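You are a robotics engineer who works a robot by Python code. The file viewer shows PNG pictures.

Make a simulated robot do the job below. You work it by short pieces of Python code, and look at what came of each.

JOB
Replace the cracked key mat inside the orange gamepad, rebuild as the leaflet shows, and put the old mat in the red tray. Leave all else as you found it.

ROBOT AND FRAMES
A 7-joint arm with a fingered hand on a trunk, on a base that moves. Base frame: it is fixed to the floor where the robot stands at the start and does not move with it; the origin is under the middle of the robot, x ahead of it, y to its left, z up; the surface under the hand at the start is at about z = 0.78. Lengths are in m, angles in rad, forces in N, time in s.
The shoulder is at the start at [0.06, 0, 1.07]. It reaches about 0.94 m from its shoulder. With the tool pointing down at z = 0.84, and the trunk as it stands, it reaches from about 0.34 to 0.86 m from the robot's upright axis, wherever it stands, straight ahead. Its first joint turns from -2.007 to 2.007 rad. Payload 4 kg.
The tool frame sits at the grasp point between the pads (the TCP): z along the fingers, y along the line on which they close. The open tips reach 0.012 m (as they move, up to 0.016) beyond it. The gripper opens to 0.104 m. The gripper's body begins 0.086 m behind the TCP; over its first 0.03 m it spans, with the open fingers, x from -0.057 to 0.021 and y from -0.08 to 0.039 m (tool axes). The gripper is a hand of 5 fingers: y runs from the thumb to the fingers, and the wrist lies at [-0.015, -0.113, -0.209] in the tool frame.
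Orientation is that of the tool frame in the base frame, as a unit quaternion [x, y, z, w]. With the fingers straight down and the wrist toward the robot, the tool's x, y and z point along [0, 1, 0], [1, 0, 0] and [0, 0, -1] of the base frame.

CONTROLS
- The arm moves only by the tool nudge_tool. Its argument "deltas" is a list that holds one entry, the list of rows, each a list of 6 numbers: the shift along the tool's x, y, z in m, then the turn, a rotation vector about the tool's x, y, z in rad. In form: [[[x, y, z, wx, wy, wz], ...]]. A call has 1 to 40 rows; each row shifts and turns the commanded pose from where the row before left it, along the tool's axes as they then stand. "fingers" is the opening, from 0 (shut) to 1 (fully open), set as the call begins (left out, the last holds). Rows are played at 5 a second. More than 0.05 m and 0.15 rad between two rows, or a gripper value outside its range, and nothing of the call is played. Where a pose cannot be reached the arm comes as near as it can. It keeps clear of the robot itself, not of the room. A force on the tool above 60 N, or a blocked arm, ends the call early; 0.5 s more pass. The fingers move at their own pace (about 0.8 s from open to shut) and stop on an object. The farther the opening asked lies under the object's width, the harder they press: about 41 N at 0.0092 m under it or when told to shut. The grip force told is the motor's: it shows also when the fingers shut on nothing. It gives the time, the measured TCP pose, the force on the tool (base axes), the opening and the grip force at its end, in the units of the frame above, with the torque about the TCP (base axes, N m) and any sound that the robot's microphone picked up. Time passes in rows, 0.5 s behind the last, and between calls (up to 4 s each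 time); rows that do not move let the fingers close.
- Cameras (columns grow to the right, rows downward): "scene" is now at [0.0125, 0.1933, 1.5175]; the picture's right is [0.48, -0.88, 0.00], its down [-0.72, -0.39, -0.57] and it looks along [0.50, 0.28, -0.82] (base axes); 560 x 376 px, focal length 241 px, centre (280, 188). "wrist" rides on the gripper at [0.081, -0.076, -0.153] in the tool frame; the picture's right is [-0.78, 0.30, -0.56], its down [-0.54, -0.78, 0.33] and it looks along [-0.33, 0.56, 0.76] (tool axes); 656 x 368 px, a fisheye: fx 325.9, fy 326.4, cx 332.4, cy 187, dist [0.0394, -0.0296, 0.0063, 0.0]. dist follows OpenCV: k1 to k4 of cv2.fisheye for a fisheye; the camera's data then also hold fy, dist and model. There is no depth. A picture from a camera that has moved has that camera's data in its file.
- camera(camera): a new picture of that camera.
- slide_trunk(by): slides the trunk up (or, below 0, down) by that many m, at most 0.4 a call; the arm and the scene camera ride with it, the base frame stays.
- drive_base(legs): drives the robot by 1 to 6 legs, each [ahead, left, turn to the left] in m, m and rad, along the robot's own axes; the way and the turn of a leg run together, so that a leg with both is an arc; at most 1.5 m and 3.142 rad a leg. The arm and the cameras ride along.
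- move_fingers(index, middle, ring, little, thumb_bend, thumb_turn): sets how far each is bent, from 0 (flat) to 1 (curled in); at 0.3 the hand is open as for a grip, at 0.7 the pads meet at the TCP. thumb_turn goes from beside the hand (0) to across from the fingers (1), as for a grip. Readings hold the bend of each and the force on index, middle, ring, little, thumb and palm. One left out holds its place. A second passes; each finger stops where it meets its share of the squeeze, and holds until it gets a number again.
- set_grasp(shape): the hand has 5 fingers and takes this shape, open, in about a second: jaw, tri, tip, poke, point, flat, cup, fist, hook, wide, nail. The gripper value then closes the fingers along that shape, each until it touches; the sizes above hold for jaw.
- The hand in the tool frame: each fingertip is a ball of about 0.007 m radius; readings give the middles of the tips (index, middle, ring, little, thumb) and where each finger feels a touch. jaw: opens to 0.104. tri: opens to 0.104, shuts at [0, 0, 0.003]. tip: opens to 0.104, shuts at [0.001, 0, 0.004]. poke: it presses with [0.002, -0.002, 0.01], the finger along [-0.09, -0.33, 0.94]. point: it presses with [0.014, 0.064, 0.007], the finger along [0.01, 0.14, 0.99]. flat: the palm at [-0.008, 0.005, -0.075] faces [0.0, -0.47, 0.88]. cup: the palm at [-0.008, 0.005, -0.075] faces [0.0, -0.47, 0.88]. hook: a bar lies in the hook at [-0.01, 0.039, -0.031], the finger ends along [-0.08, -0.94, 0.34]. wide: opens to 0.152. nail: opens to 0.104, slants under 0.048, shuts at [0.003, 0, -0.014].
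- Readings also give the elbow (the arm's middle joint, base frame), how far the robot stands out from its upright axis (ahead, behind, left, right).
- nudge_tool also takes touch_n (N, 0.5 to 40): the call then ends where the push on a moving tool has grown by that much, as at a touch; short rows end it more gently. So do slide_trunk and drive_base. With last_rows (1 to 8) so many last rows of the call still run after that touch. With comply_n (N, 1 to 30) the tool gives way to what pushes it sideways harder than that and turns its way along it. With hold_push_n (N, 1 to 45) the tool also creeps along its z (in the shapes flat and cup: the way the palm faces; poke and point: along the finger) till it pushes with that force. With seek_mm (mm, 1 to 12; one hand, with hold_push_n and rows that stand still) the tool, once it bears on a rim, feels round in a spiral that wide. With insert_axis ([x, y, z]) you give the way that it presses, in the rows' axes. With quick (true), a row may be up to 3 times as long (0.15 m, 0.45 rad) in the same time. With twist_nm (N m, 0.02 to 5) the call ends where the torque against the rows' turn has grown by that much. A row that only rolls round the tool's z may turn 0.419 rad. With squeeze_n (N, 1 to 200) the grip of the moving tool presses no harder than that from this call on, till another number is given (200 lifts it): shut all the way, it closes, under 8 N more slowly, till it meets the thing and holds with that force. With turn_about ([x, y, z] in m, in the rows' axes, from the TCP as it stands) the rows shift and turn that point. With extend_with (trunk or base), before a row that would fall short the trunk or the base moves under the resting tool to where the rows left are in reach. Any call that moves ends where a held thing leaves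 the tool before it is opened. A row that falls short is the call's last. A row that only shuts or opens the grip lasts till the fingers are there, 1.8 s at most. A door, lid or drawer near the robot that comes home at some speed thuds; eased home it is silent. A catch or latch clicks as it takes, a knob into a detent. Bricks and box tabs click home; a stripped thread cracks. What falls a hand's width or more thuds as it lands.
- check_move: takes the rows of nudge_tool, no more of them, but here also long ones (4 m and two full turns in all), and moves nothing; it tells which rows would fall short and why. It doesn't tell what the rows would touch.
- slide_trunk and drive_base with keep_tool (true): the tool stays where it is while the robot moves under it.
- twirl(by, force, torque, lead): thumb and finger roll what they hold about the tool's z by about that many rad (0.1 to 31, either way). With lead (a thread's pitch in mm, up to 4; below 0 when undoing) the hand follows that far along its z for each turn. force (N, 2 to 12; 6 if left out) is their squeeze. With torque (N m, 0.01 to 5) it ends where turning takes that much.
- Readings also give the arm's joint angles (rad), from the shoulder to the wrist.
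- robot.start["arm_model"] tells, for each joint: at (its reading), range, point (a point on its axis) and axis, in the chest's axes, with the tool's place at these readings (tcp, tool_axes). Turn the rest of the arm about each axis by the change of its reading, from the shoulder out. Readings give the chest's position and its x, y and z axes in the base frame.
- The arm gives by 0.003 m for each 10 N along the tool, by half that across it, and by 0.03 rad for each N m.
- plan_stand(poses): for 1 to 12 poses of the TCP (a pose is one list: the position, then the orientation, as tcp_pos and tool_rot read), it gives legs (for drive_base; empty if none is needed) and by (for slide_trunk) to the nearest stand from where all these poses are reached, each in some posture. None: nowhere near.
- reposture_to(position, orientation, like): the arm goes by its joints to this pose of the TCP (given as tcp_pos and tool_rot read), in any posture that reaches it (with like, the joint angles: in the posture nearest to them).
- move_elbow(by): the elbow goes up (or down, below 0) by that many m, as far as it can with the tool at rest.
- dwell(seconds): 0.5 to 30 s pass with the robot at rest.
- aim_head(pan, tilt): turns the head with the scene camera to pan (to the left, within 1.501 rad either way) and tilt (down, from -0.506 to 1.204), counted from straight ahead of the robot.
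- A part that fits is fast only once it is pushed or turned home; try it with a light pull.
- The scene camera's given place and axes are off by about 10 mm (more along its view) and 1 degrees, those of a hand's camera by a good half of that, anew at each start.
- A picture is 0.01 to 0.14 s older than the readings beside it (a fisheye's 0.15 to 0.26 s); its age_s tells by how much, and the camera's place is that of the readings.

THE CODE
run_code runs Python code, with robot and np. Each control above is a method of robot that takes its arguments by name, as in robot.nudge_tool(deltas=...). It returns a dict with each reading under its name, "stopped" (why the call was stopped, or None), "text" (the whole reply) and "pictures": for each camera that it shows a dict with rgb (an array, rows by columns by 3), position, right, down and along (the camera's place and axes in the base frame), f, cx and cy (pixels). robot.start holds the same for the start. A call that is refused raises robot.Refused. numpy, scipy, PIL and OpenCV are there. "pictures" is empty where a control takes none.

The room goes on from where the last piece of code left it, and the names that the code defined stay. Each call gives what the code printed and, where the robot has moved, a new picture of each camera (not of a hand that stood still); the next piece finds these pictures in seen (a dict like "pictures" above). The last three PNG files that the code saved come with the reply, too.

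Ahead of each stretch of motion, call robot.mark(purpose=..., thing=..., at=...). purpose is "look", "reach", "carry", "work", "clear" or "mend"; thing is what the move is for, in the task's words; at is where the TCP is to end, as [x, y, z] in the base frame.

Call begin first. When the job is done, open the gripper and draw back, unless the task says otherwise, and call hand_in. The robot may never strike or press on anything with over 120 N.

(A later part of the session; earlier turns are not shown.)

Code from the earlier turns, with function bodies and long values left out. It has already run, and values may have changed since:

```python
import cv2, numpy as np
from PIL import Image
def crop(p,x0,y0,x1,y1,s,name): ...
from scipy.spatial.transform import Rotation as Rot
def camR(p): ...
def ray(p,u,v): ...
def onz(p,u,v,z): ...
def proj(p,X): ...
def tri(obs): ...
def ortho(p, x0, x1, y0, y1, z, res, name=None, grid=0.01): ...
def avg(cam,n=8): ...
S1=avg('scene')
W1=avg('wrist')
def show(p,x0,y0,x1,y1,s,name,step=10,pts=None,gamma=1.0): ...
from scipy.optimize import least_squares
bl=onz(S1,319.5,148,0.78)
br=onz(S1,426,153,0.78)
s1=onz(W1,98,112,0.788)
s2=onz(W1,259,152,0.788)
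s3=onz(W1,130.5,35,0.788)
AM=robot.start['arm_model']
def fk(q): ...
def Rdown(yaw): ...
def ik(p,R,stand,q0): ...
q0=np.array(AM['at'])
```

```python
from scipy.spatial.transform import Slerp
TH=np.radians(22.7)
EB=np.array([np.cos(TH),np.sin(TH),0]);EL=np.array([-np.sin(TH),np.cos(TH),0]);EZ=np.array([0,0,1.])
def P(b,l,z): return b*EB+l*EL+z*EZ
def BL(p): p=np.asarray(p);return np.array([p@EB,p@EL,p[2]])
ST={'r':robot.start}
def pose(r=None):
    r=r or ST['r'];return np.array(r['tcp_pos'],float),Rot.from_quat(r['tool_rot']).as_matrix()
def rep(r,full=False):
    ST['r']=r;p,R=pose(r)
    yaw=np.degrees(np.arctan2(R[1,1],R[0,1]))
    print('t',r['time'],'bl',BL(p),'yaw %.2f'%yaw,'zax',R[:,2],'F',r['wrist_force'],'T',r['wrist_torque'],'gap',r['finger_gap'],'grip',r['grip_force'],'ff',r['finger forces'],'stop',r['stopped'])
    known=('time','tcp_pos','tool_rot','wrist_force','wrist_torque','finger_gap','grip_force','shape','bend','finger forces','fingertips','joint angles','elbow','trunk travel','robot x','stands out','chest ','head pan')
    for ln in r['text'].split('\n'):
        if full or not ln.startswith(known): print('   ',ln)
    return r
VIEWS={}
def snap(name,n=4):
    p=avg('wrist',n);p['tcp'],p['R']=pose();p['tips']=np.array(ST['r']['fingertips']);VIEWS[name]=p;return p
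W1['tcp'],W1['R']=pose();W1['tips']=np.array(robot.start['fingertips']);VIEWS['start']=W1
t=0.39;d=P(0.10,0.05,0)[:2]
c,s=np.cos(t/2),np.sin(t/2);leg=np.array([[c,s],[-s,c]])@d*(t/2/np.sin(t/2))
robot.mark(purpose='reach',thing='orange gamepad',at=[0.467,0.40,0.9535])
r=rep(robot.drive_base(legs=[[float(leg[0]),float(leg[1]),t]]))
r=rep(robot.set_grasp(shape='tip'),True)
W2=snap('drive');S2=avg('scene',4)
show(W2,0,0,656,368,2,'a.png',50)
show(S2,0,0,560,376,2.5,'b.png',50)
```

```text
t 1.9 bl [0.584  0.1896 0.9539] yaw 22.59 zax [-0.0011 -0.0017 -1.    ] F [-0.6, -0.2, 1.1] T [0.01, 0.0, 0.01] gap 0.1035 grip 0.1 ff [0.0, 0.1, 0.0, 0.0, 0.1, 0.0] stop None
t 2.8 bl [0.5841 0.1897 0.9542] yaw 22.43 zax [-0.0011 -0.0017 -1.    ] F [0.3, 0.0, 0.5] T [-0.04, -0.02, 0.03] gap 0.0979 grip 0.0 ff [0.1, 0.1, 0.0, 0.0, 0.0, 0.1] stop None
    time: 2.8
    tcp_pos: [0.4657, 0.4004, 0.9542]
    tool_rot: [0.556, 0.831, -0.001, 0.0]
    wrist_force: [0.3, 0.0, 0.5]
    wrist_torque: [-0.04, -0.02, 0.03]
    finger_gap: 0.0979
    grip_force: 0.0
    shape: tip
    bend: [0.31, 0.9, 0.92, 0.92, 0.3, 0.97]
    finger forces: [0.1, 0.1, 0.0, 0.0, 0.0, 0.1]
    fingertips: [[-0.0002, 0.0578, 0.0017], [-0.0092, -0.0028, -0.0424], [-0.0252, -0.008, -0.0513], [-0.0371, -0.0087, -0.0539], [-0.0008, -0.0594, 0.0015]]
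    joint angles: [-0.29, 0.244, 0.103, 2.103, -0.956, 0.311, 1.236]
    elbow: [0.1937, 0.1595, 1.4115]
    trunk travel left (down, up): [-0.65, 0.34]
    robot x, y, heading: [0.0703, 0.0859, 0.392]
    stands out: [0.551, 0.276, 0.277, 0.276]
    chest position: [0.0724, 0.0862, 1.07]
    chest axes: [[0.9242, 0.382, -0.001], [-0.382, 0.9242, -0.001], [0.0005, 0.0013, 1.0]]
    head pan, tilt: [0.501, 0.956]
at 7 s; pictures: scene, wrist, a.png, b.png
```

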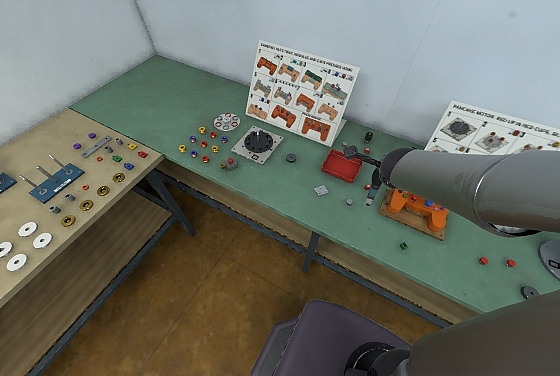

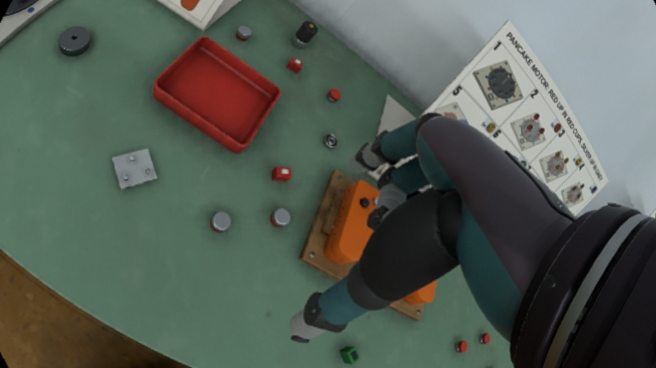

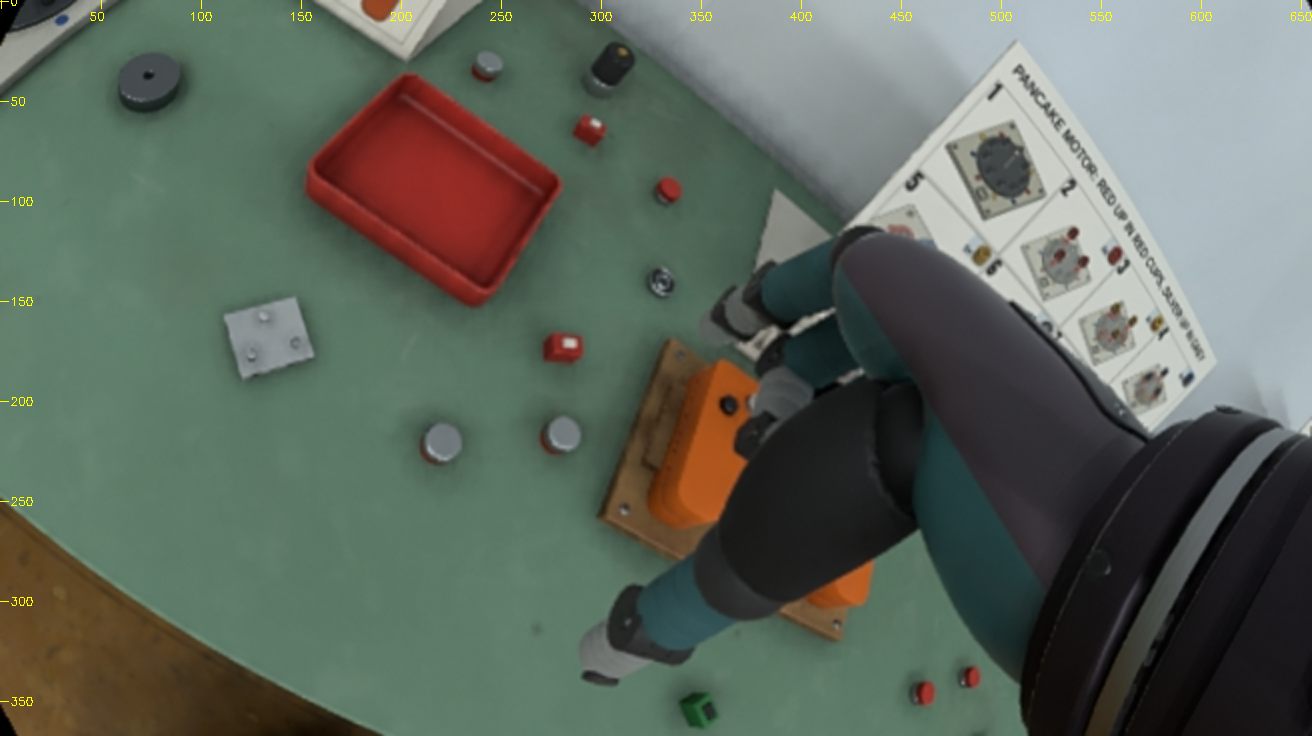

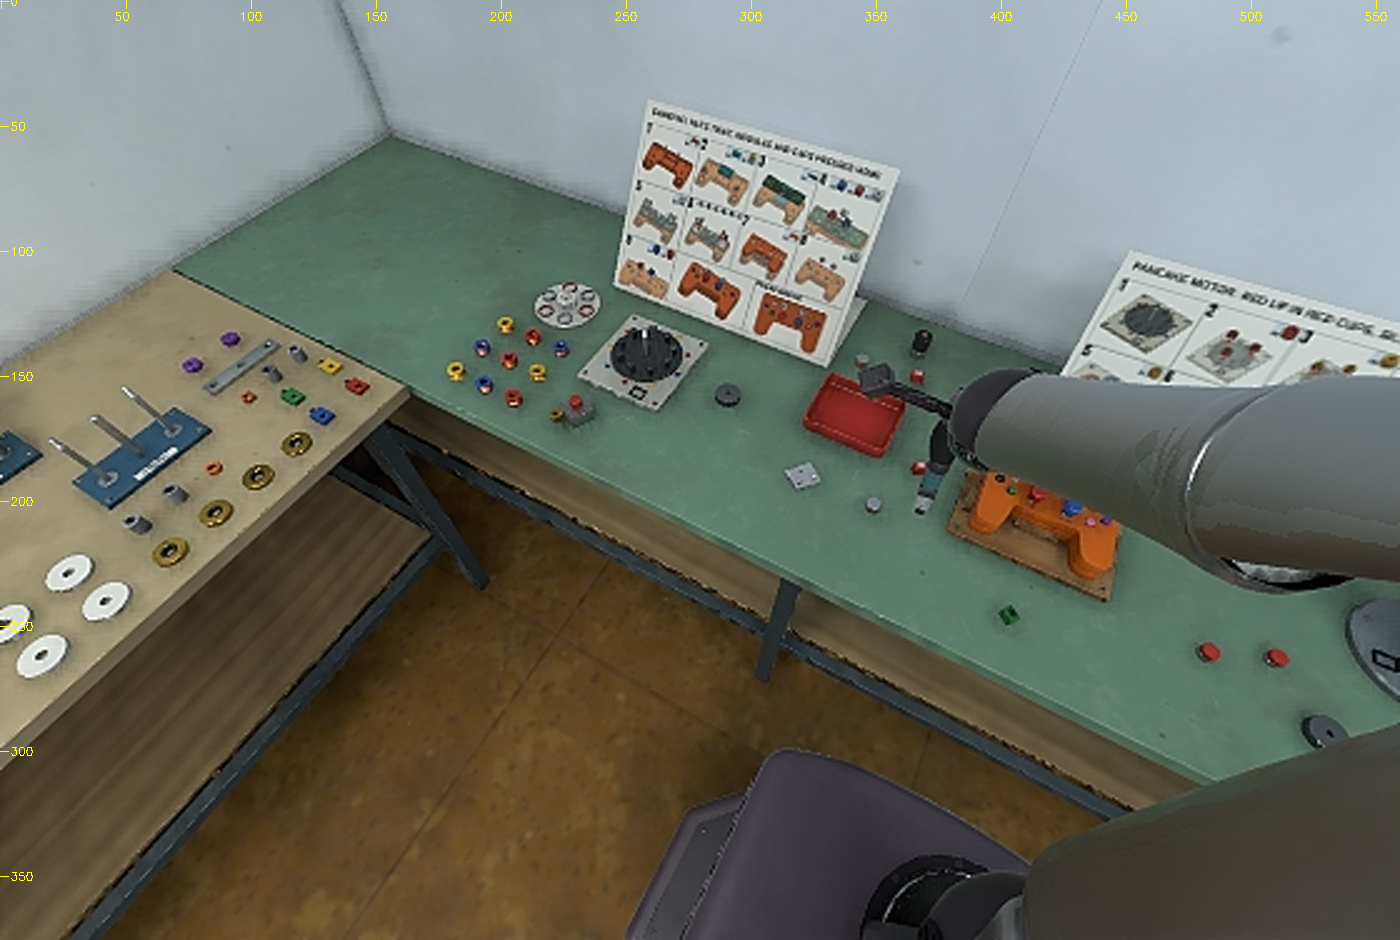

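```python
def rows_path(wps,start=None,v=0.03,w=0.12,ease=True,nmin=1):
    """wps: list of (p,R). returns rows; smooth timing along the polyline"""
    p0,R0=start if start is not None else pose()
    ps=[p0]+[np.array(a,float) for a,b in wps];Rs=[R0]+[b for a,b in wps]
    seg=[]
    for i in range(len(wps)):
        vv=v[i] if np.ndim(v) else v
        seg.append(max(np.linalg.norm(ps[i+1]-ps[i])/vv,Rot.from_matrix(Rs[i].T@Rs[i+1]).magnitude()/w,1e-6))
    ns=[max(nmin,int(np.ceil(s-1e-6))) for s in seg]
    rows=[];pc,Rc=p0,R0
    for i,n in enumerate(ns):
        wts=np.ones(n)
        if ease and n>=3:
            if i==0: wts=np.r_[0.5,wts]
            if i==len(ns)-1: wts=np.r_[wts,0.5]
        fs=np.cumsum(wts)/wts.sum()
        sl=Slerp([0,1],Rot.from_matrix([Rs[i],Rs[i+1]]))
        for f in fs:
            f=min(f,1.);pn=ps[i]+(ps[i+1]-ps[i])*f;Rn=sl(f).as_matrix()
            rows.append([float(x) for x in np.r_[Rc.T@(pn-pc),Rot.from_matrix(Rc.T@Rn).as_rotvec()]]);pc,Rc=pn,Rn
    return rows
def go(wps,v=0.03,w=0.12,start=None,pre=0,post=0,check=False,ease=True,**kw):
    rows=[[0.]*6]*pre+rows_path(wps,start,v,w,ease)+[[0.]*6]*post
    if check: print(robot.check_move(deltas=[rows])['text']);return
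    r=rep(robot.nudge_tool(deltas=[rows],**kw));ST['cmd']=(np.array(wps[-1][0],float),wps[-1][1]);return r
def RY(deg): return Rdown(np.radians(deg))
YA=112.7
show(W2,100,135,170,200,14,'a.png',5)
wp=[(P(0.66,0.07,0.915),RY(67))]
go(wp+[(P(0.718,0.046,0.875),RY(YA))],check=True)
robot.mark(purpose='reach',thing='red cap',at=P(0.718,0.046,0.83).tolist())
go(wp,fingers=0.6)
W3=snap('v3');show(W3,0,0,656,368,2,'b.png',50)
```

```text
every row is in reach
fingertips at the last pose, as now bent (base frame): [[0.622, 0.371, 0.874], [0.654, 0.317, 0.923], [0.67, 0.32, 0.931], [0.681, 0.323, 0.937], [0.667, 0.262, 0.874]]
t 12.3 bl [0.6594 0.0689 0.9167] yaw 67.04 zax [ 0.002  -0.0004 -1.    ] F [-0.3, 0.3, -0.8] T [0.0, 0.01, 0.02] gap 0.0633 grip 0.2 ff [0.1, 0.0, 0.0, 0.0, 0.0, 0.0] stop None
    joints allow a turn about the tool's z of: [4.189, -2.793]
at 12 s; pictures: scene, wrist, a.png, b.png
```

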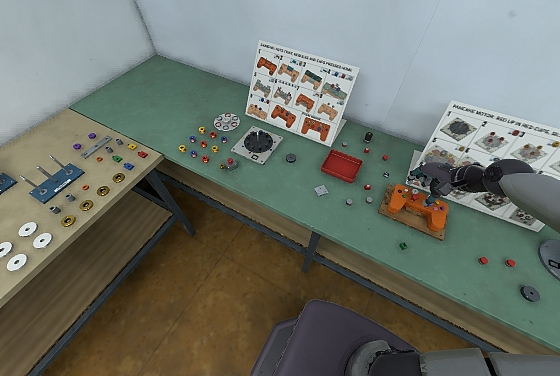

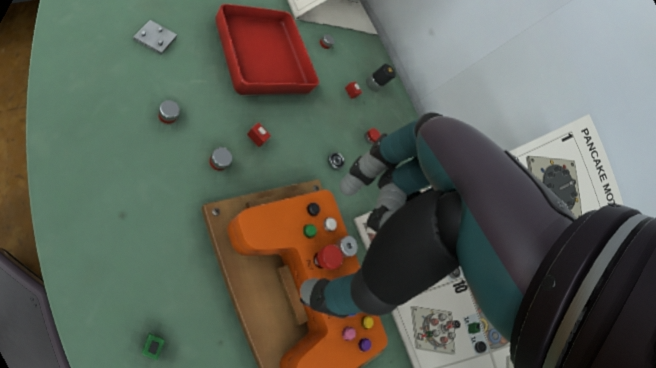

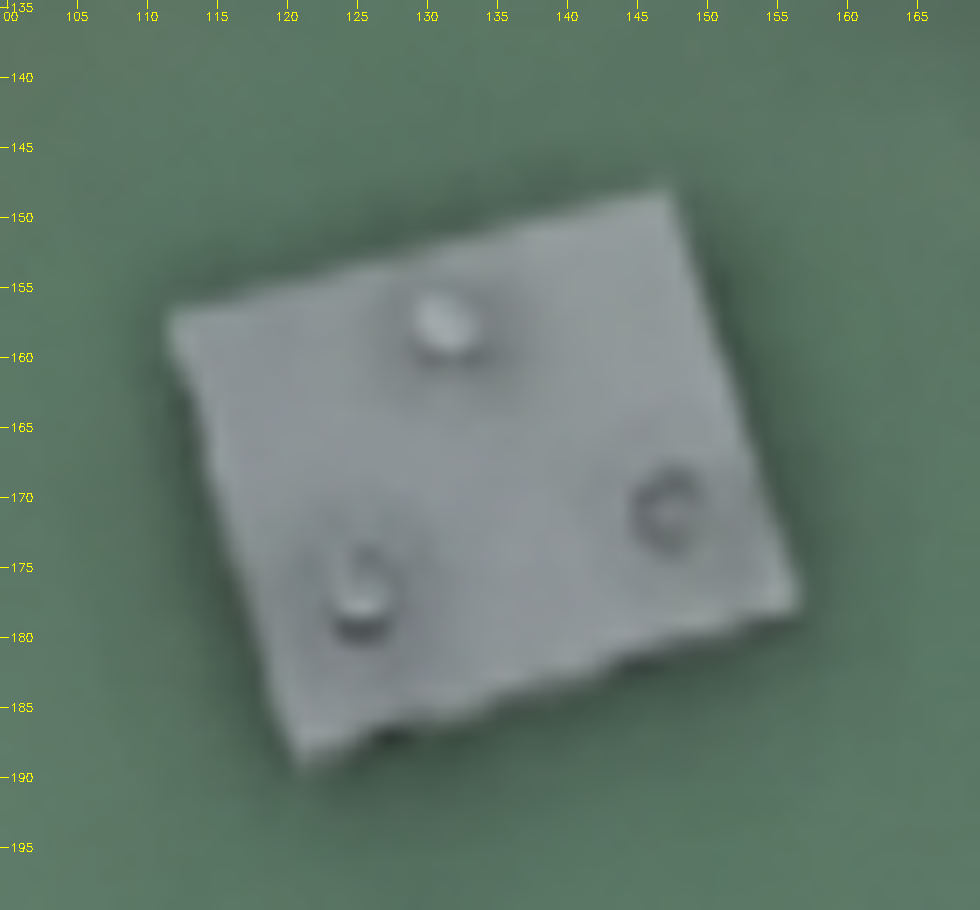

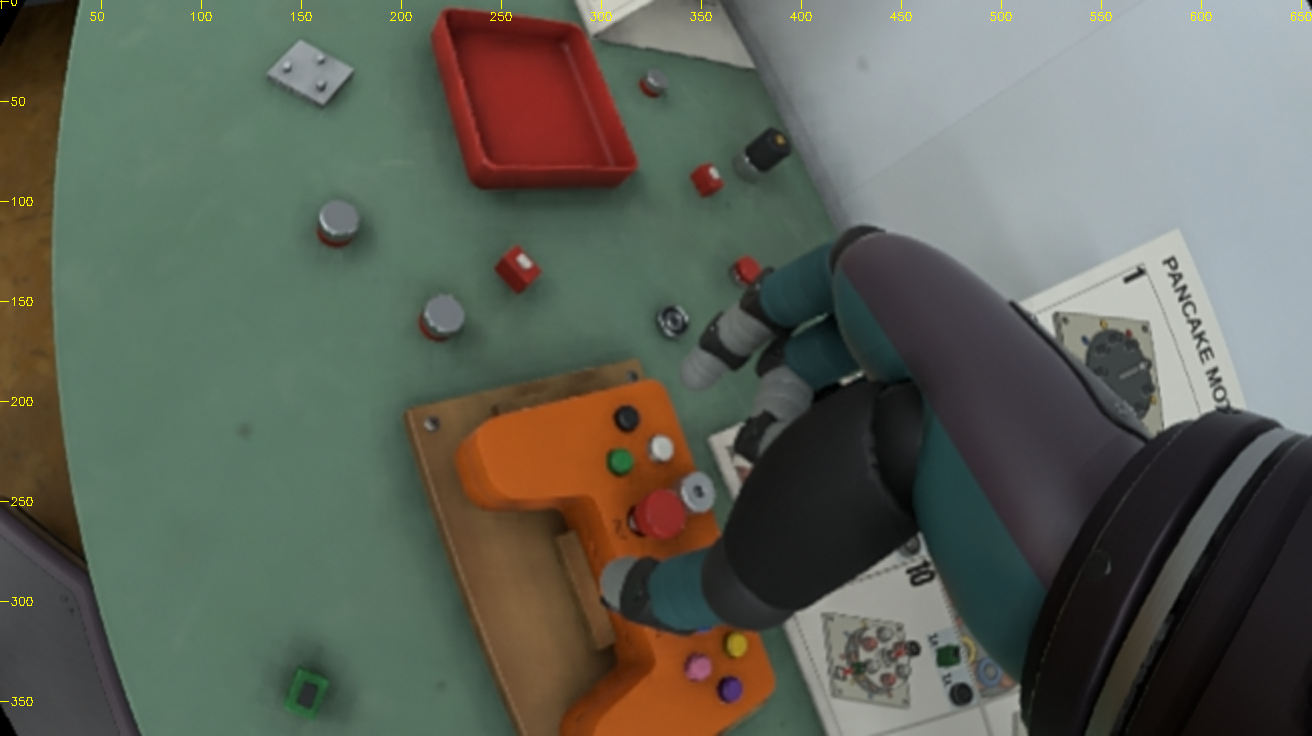

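```python
show(W3,195,150,395,368,6,'a.png',10)
show(W2,200,120,430,368,5,'b.png',10)
show(W1,0,0,200,230,5.5,'c.png',10)
for k,p in VIEWS.items():
    print(k,p['R'].T@(p['position']-p['tcp']),(p['R'].T@camR(p)).T.round(4).tolist())
```

```text
start [ 0.0818 -0.077  -0.1545] [[-0.7761, 0.2972, -0.5563], [-0.5348, -0.7775, 0.3308], [-0.3342, 0.5543, 0.7623]]
drive [ 0.0795 -0.0777 -0.1525] [[-0.775, 0.2961, -0.5582], [-0.536, -0.776, 0.3326], [-0.3347, 0.5571, 0.7599]]
v3 [ 0.0827 -0.0765 -0.1533] [[-0.7762, 0.2954, -0.5571], [-0.5345, -0.7769, 0.3327], [-0.3344, 0.5561, 0.7609]]
at 12 s; pictures: a.png, b.png, c.png
```

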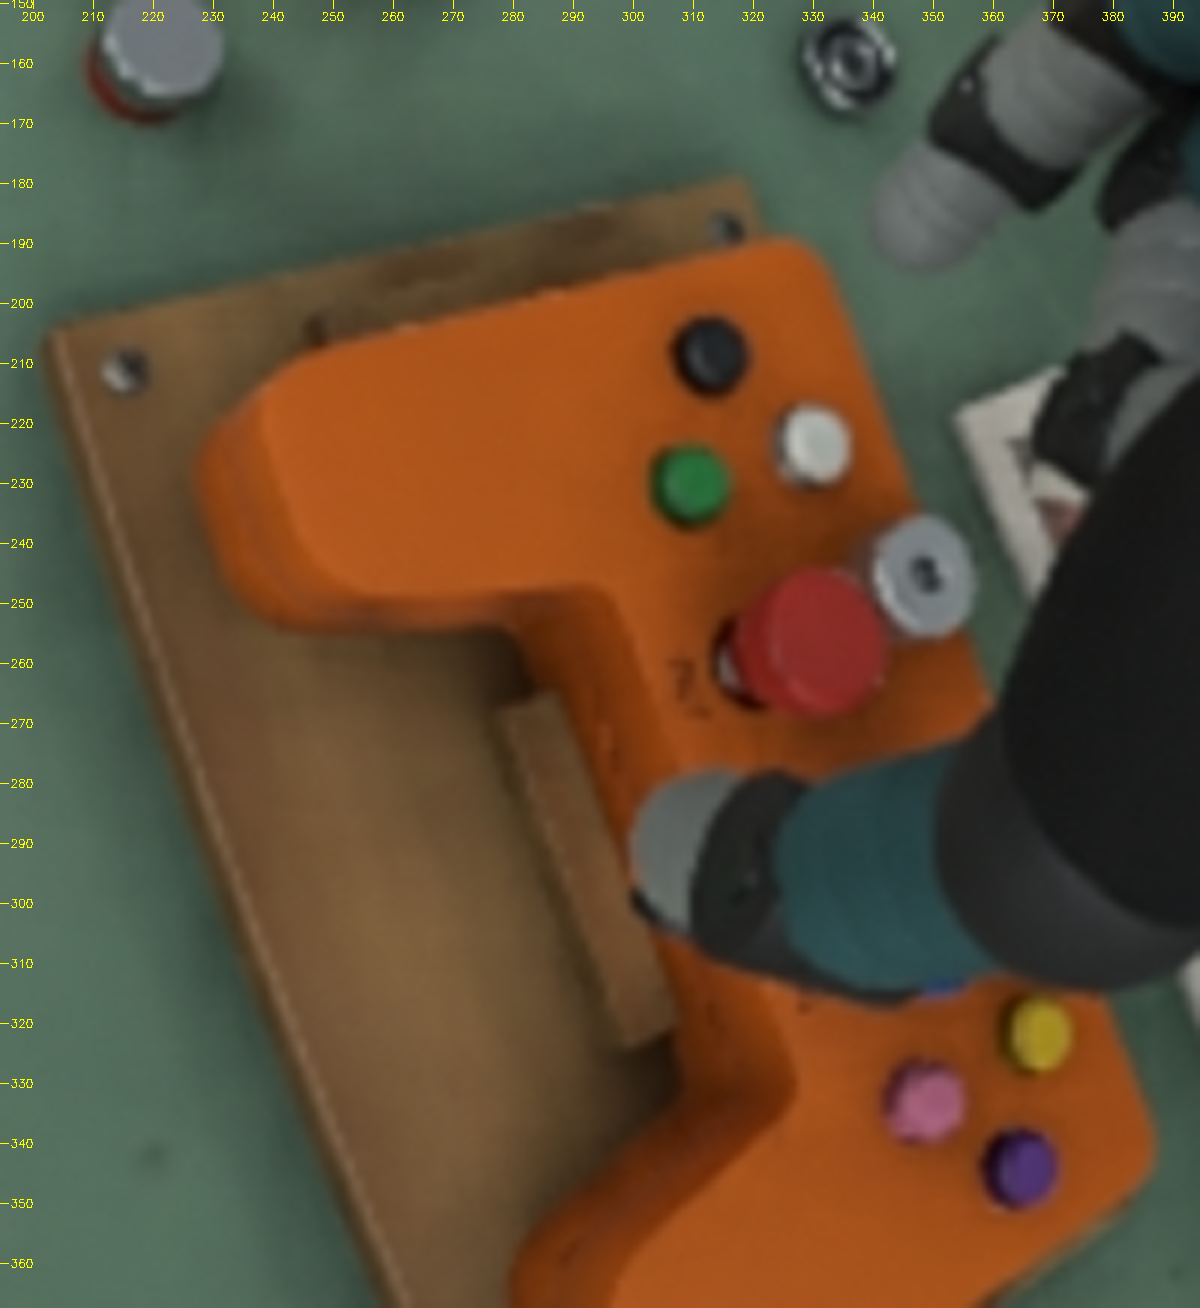

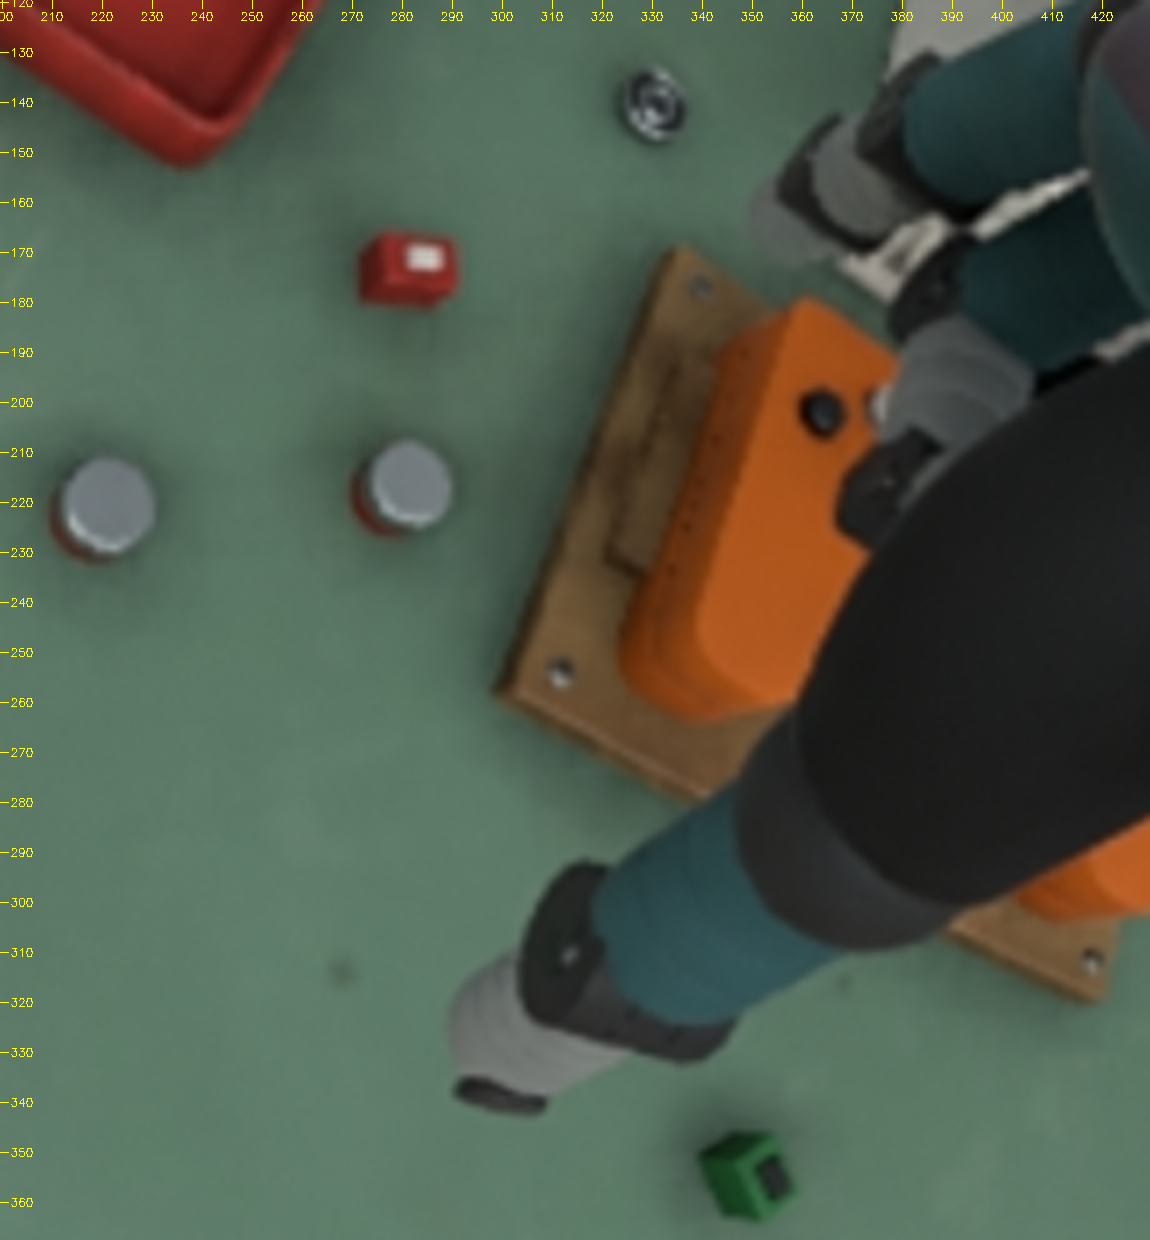

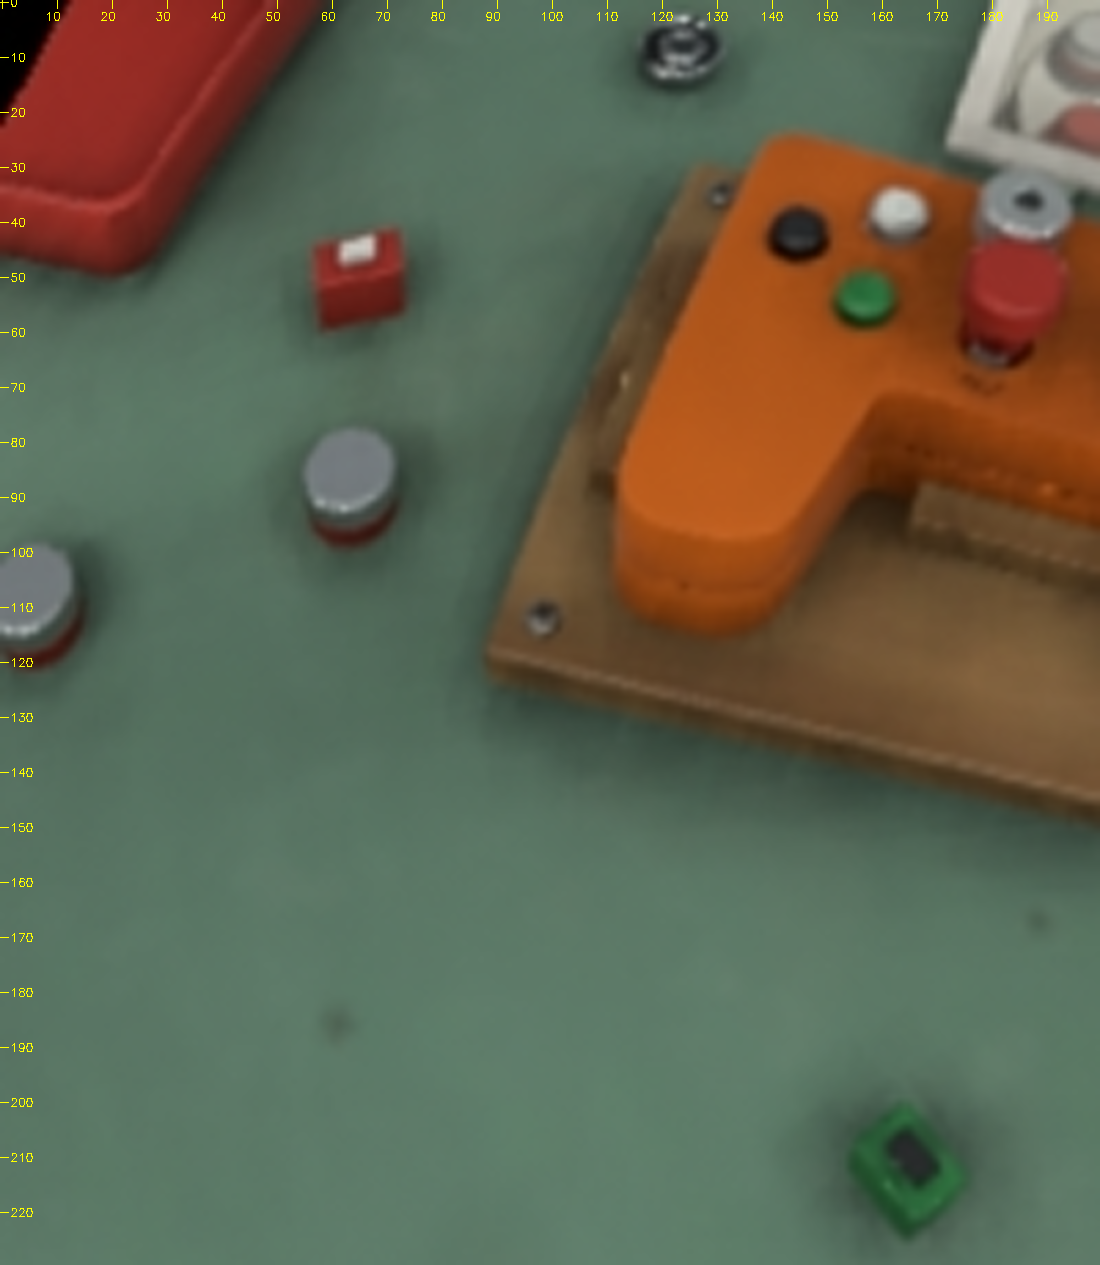

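```python
OBS={'start':dict(s1=(98.2,112),s2=(259,152),s3=(130.5,35),black=(144.9,40.6),white=(163.2,37.3),green=(157,52.8),nutL=(186.6,36.3),nutR=(227.8,49.4),pink=(241,78.6),yellow=(244.4,63.5),purple=(256.3,76),capR=(184.8,49.6),capB=(222.6,62.3),m1=(63.3,85),redw=(64.6,45.1),bear=(123.6,8),spot1=(61,185.7),spot2=(188.3,167.2),gchip=(165.5,210.3),leaf=(172,26)),
'drive':dict(s1=(311.8,254.1),s2=(418.1,311.6),s3=(340,177.2),black=(364.6,201.9),m1=(282,216.2),m2=(221.4,220.4),redw=(284.4,171.1),bear=(330.8,140.3),spot1=(268,314),spot2=(368.2,316.2),gchip=(354,355.3)),
'v3':dict(s1=(215.6,211.1),s3=(315.5,187.8),black=(313.8,208.4),white=(330.8,223.4),green=(310.3,230),nutL=(348.7,245.3),pink=(350.2,333),yellow=(368.2,322),purple=(365.8,344),capR=(332.2,256),m1=(221.8,156.3),bear=(336.7,160),spot2=(220.2,342),leaf=(353.5,218))}
show(W3,100,0,380,230,4.6,'a.png',10)
show(W3,100,290,230,368,6,'b.png',10)
rr=robot.camera(camera='wrist');print({k:v for k,v in rr.items() if k!='pictures'});print(rr['pictures']['wrist']['position'],W3['position'],W3['tcp'])
print(ST['r']['fingertips'])
```

```text
{'stopped': None, 'text': 'taken', 'taken': ''}
[0.4754 0.2799 1.0698] [0.4754 0.2799 1.0698] [0.5817 0.318  0.9167]
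[[0.0001, 0.0379, 0.0044], [-0.0088, -0.0037, -0.0466], [-0.0248, -0.0068, -0.055], [-0.037, -0.0083, -0.0607], [-0.0002, -0.0393, 0.0032]]
at 12 s; pictures: a.png, b.png
```

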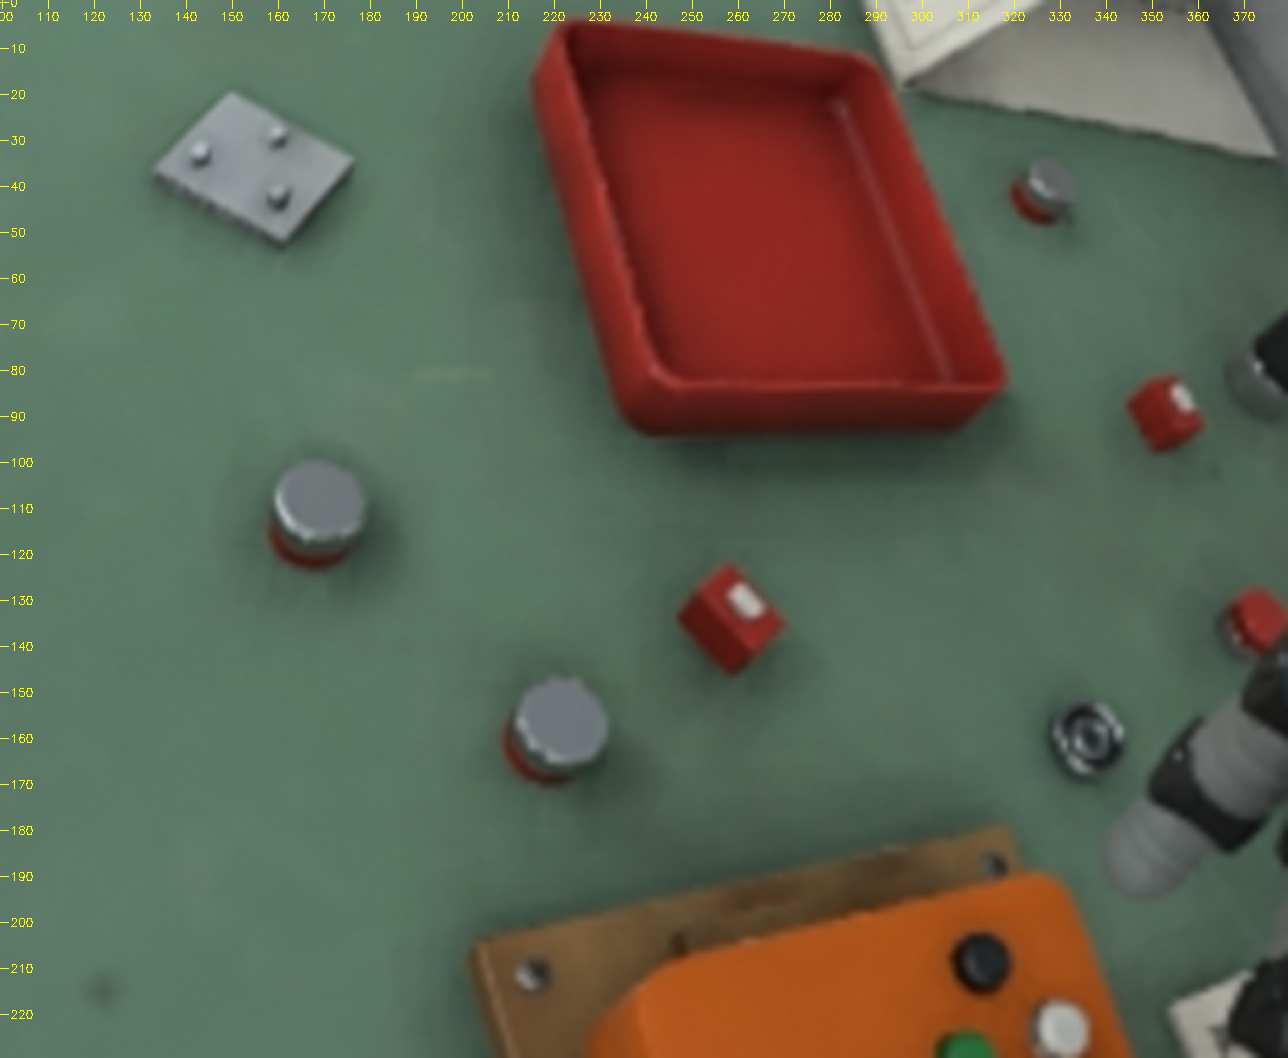

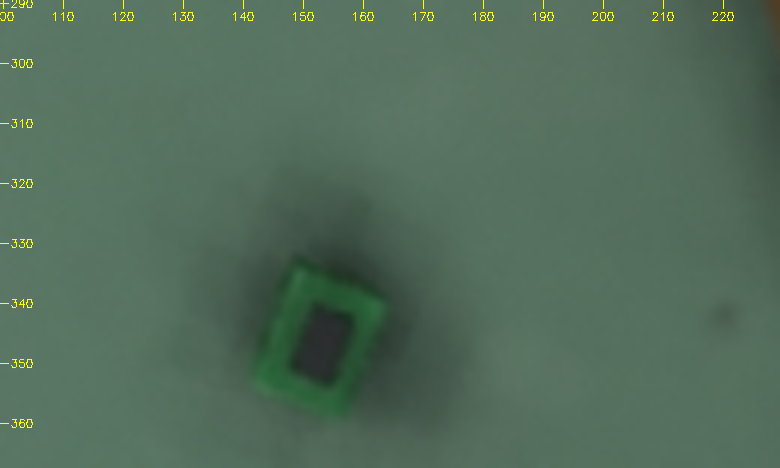

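```python
OBS['v3'].update(m2=(169.2,108.2),redw=(261.5,130),spot1=(121.8,214.8),gchip=(153.1,347),mc1=(149.8,19.2),mc2=(176.8,34),mc3=(160.6,52),mc4=(132.5,36.3))
OBS['drive'].update(mc1=(111.3,156.7),mc2=(147.3,147.6),mc3=(156.9,178),mc4=(120.7,189.5))
def corr(p,m,d=None):
    q=dict(p);R=camR(p);pos=p['position']+R@m[:3];R=R@Rot.from_rotvec(m[3:6]).as_matrix()
    if d is not None: pos=pos+d[:3];R=Rot.from_rotvec(d[3:6]).as_matrix()@R
    q['position']=pos;q['right'],q['down'],q['along']=R.T;return q
def BA(sp=0.0003,sr=0.001,px=0.4,verbose=True):
    vs=list(OBS);names=sorted({n for v in vs for n in OBS[v]});names=[n for n in names if sum(n in OBS[v] for v in vs)>=2]
    X0=np.array([tri([(VIEWS[v],*OBS[v][n]) for v in vs if n in OBS[v]])[0] for n in names])
    idx={v:[i for i,n in enumerate(names) if n in OBS[v]] for v in vs};uv={v:np.array([OBS[v][names[i]] for i in idx[v]]) for v in vs}
    def f(x):
        m=x[:6];D=x[6:6+6*len(vs)].reshape(-1,6);X=x[6+6*len(vs):].reshape(-1,3);o=[]
        for j,v in enumerate(vs): o.append(((proj(corr(VIEWS[v],m,D[j]),X[idx[v]])-uv[v])/px).ravel())
        return np.r_[np.concatenate(o),m[:3]/0.004,m[3:]/0.007,(D[:,:3]/sp).ravel(),(D[:,3:]/sr).ravel()]
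    s=least_squares(f,np.r_[np.zeros(6+6*len(vs)),X0.ravel()],x_scale=0.001,loss='soft_l1',f_scale=2)
    x=s.x;m=x[:6];D=x[6:6+6*len(vs)].reshape(-1,6);X=x[6+6*len(vs):].reshape(-1,3)
    if verbose:
        print('mount',m,'cost',s.cost)
        for j,v in enumerate(vs):
            e=proj(corr(VIEWS[v],m,D[j]),X[idx[v]])-uv[v];print(v,D[j],'rms %.2f'%np.sqrt((e**2).mean()),[(names[i],np.round(ee,1).tolist()) for i,ee in zip(idx[v],e) if np.abs(ee).max()>0.8])
    return m,dict(zip(vs,D)),dict(zip(names,X))
M,D,LM=BA(1e-5,1e-5)
M,D,LM=BA(0.0007,0.002)
for n in LM: print(n,BL(LM[n]))
for v in VIEWS:
    p=VIEWS[v];q=corr(p,M)
    tp=p['tcp']+p['tips']@p['R'].T;print(v,proj(q,tp)[[0,4]],proj(p,tp)[[0,4]])
```

```text
mount [-0.0049  0.0099 -0.0082  0.0071  0.0054 -0.0036] cost 14.864236026982358
start [-0.  0.  0.  0.  0.  0.] rms 0.20 []
drive [ 0. -0.  0. -0. -0. -0.] rms 0.16 []
v3 [ 0. -0. -0. -0.  0. -0.] rms 0.14 []
mount [-0.0048  0.0086 -0.0076  0.0028  0.0054 -0.0026] cost 12.050131072997678
start [-0.0001  0.0003  0.0001 -0.0001  0.0001  0.0015] rms 0.18 []
drive [ 0.     -0.0001  0.0004 -0.0002 -0.0008 -0.0006] rms 0.11 []
v3 [ 0.0001 -0.0002 -0.0005 -0.0001  0.0003 -0.0007] rms 0.12 []
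bear [0.7961 0.1538 0.7869]
black [0.7093 0.0992 0.8296]
capR [0.6973 0.0537 0.8475]
gchip [0.5435 0.0327 0.7991]
green [0.6955 0.0811 0.8326]
leaf [0.7869 0.081  0.7886]
m1 [0.6531 0.175  0.7945]
m2 [0.6122 0.2319 0.795 ]
mc1 [0.608  0.3625 0.7854]
mc2 [0.6384 0.3375 0.786 ]
mc3 [0.6163 0.3104 0.786 ]
mc4 [0.5855 0.3342 0.7866]
nutL [0.7229 0.0566 0.8414]
pink [ 0.6973 -0.0171  0.8314]
purple [ 0.7096 -0.0348  0.8305]
redw [0.7021 0.1961 0.7986]
s1 [0.632  0.1246 0.7941]
s2 [ 0.6327 -0.0608  0.7943]
s3 [0.7456 0.1249 0.7946]
spot1 [0.5513 0.1424 0.7818]
spot2 [0.5999 0.0148 0.7822]
white [0.7173 0.081  0.8351]
yellow [ 0.7199 -0.0171  0.8325]
start [[354.2465 157.7634]
 [306.541  326.1166]] [[349.7586 168.3799]
 [298.7484 345.5944]]
drive [[360.1522 159.7566]
 [304.5971 324.2565]] [[355.8875 170.444 ]
 [296.5971 344.015 ]]
v3 [[352.705  186.762 ]
 [317.6811 294.202 ]] [[347.9388 198.9879]
 [310.4424 312.5395]]
at 12 s; pictures: none, as the robot has not moved
```

```python
CT=[]
def logct(r):
    if 'wrist' in r.get('pictures',{}):
        p=r['pictures']['wrist'];t,R=pose(r);CT.append((R.T@(p['position']-t),R.T@camR(p)))
for p in VIEWS.values(): CT.append((p['R'].T@(p['position']-p['tcp']),p['R'].T@camR(p)))
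def camtool():
    t=np.mean([c[0] for c in CT]+[np.array([0.081,-0.076,-0.153])]*4,0);t=np.clip(t,[0.0805,-0.0765,-0.1535],[0.0815,-0.0755,-0.1525])
    U,_,Vt=np.linalg.svd(np.mean([c[1] for c in CT],0));return t,U@Vt
def tpose(p):
    t,Rc=camtool();R=camR(p)@Rc.T;U,_,Vt=np.linalg.svd(R);R=U@Vt;return p['position']-R@t,R
def cur():
    return tpose(robot.camera(camera='wrist')['pictures']['wrist'])
def desc(p,R): return 'bl %s yaw %.2f zax(bl) %s'%(BL(p),np.degrees(np.arctan2(R[1,1],R[0,1])),BL(R[:,2]))
_rep=rep
def rep(r,full=False):
    logct(r);_rep(r,full);print('    true',desc(*cur()));return r
print(desc(*cur()))
robot.mark(purpose='reach',thing='red cap',at=P(0.697,0.054,0.846).tolist())
go([(P(0.697,0.054,0.880),RY(YA))],start=ST['cmd'],fingers=0.35)
W4=snap('v4');show(W4,0,0,656,368,2,'a.png',50);show(W4,250,160,430,340,7,'b.png',10)
print(ST['r']['fingertips'])
```

```text
bl [0.6583 0.07   0.9168] yaw 67.01 zax(bl) [ 0.0018 -0.0004 -1.    ]
t 14.5 bl [0.6961 0.0529 0.8805] yaw 112.49 zax [-0.002  -0.0004 -1.    ] F [0.2, 0.6, -0.3] T [0.01, 0.0, 0.02] gap 0.0356 grip 0.1 ff [0.0, 0.1, 0.1, 0.1, 0.1, 0.0] stop None
    joints allow a turn about the tool's z of: [4.887, -1.745]
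    true bl [0.6937 0.0531 0.8807] yaw 112.65 zax(bl) [-0.0018  0.002  -1.    ]
[[0.0002, 0.0252, 0.0049], [-0.0088, -0.0037, -0.0466], [-0.025, -0.0074, -0.0553], [-0.0352, -0.0082, -0.0624], [0.0, -0.0262, 0.0032]]
at 15 s; pictures: scene, wrist, a.png, b.png
```

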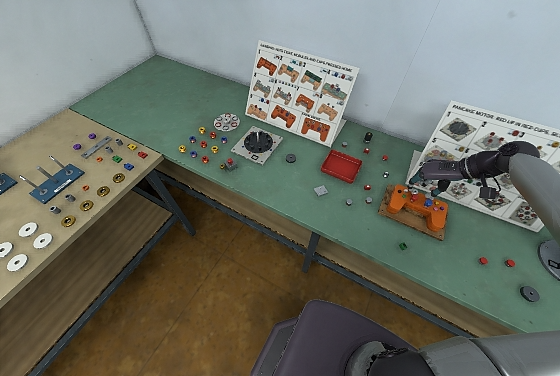

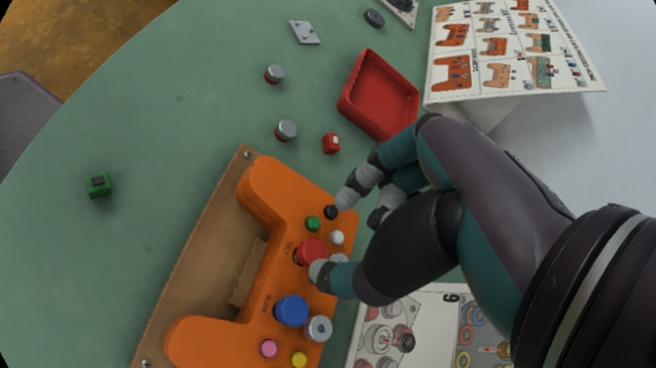

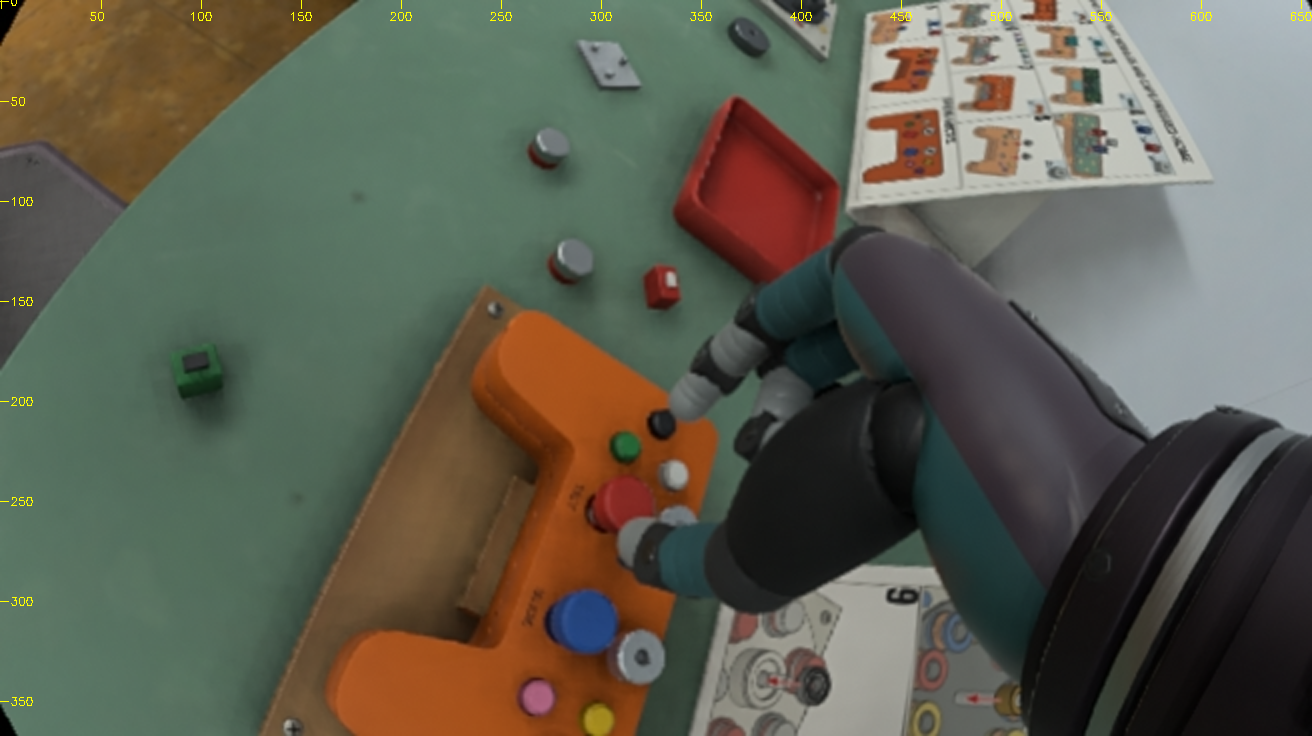

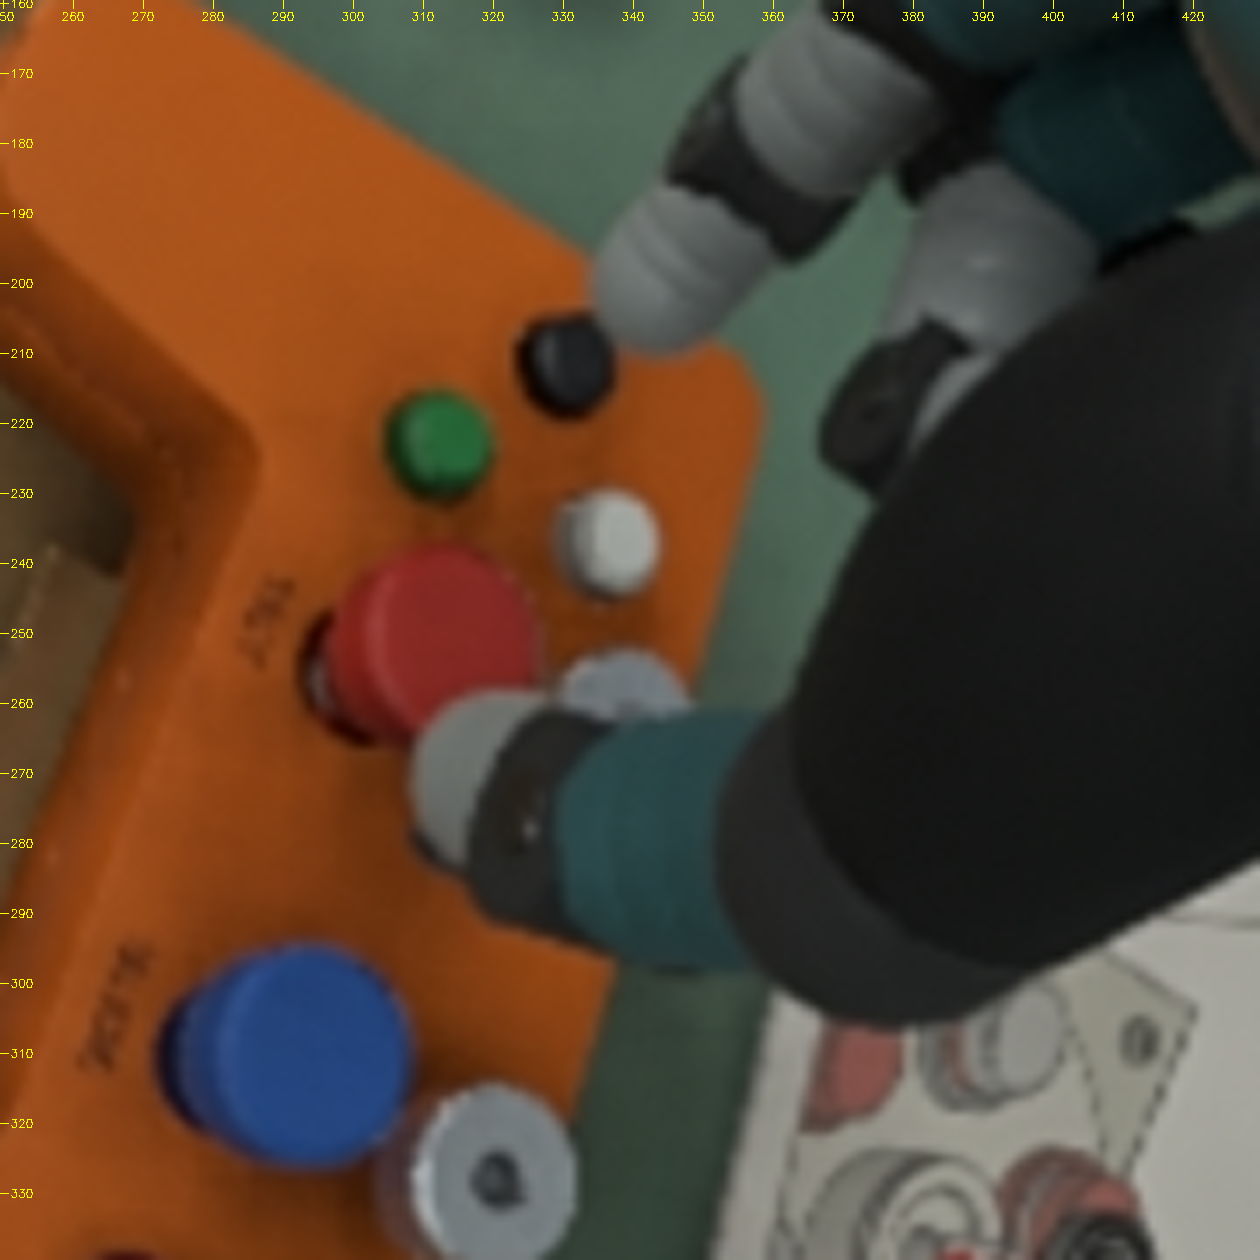

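```python
def plane_img(p,o,ex,ey,w,h,res):
    xs=np.arange(0,w,res);ys=np.arange(0,h,res)
    X=o+xs[None,:,None]*ex+ys[:,None,None]*ey
    uv=proj(p,X).astype(np.float32);return cv2.remap(p['rgb'],uv[...,0],uv[...,1],cv2.INTER_CUBIC)
W4=snap('v4',12)
q=corr(W4,M)
br=onz(q,423.5,104,0.782);print(BL(br))
S3=avg('scene',8)
a=onz(S3,245,113.5,0.78);b=onz(S3,331,146,0.78);print(BL(a),BL(b))
ex=(b-a)/np.linalg.norm(b-a);nb=np.array([-ex[1],ex[0],0]);up=nb*0.5+EZ*0.866
im=plane_img(q,br-ex*0.44+up*0.32,ex,-up,0.45,0.33,0.00035);Image.fromarray(im).save('a.png')
show(W4,70,100,360,368,4.6,'b.png',10)
show(W4,240,0,400,170,7,'c.png',10)
```

```text
[0.8212 0.3908 0.782 ]
[0.8724 0.8447 0.78  ] [0.8655 0.4028 0.78  ]
at 15 s; pictures: a.png, b.png, c.png
```

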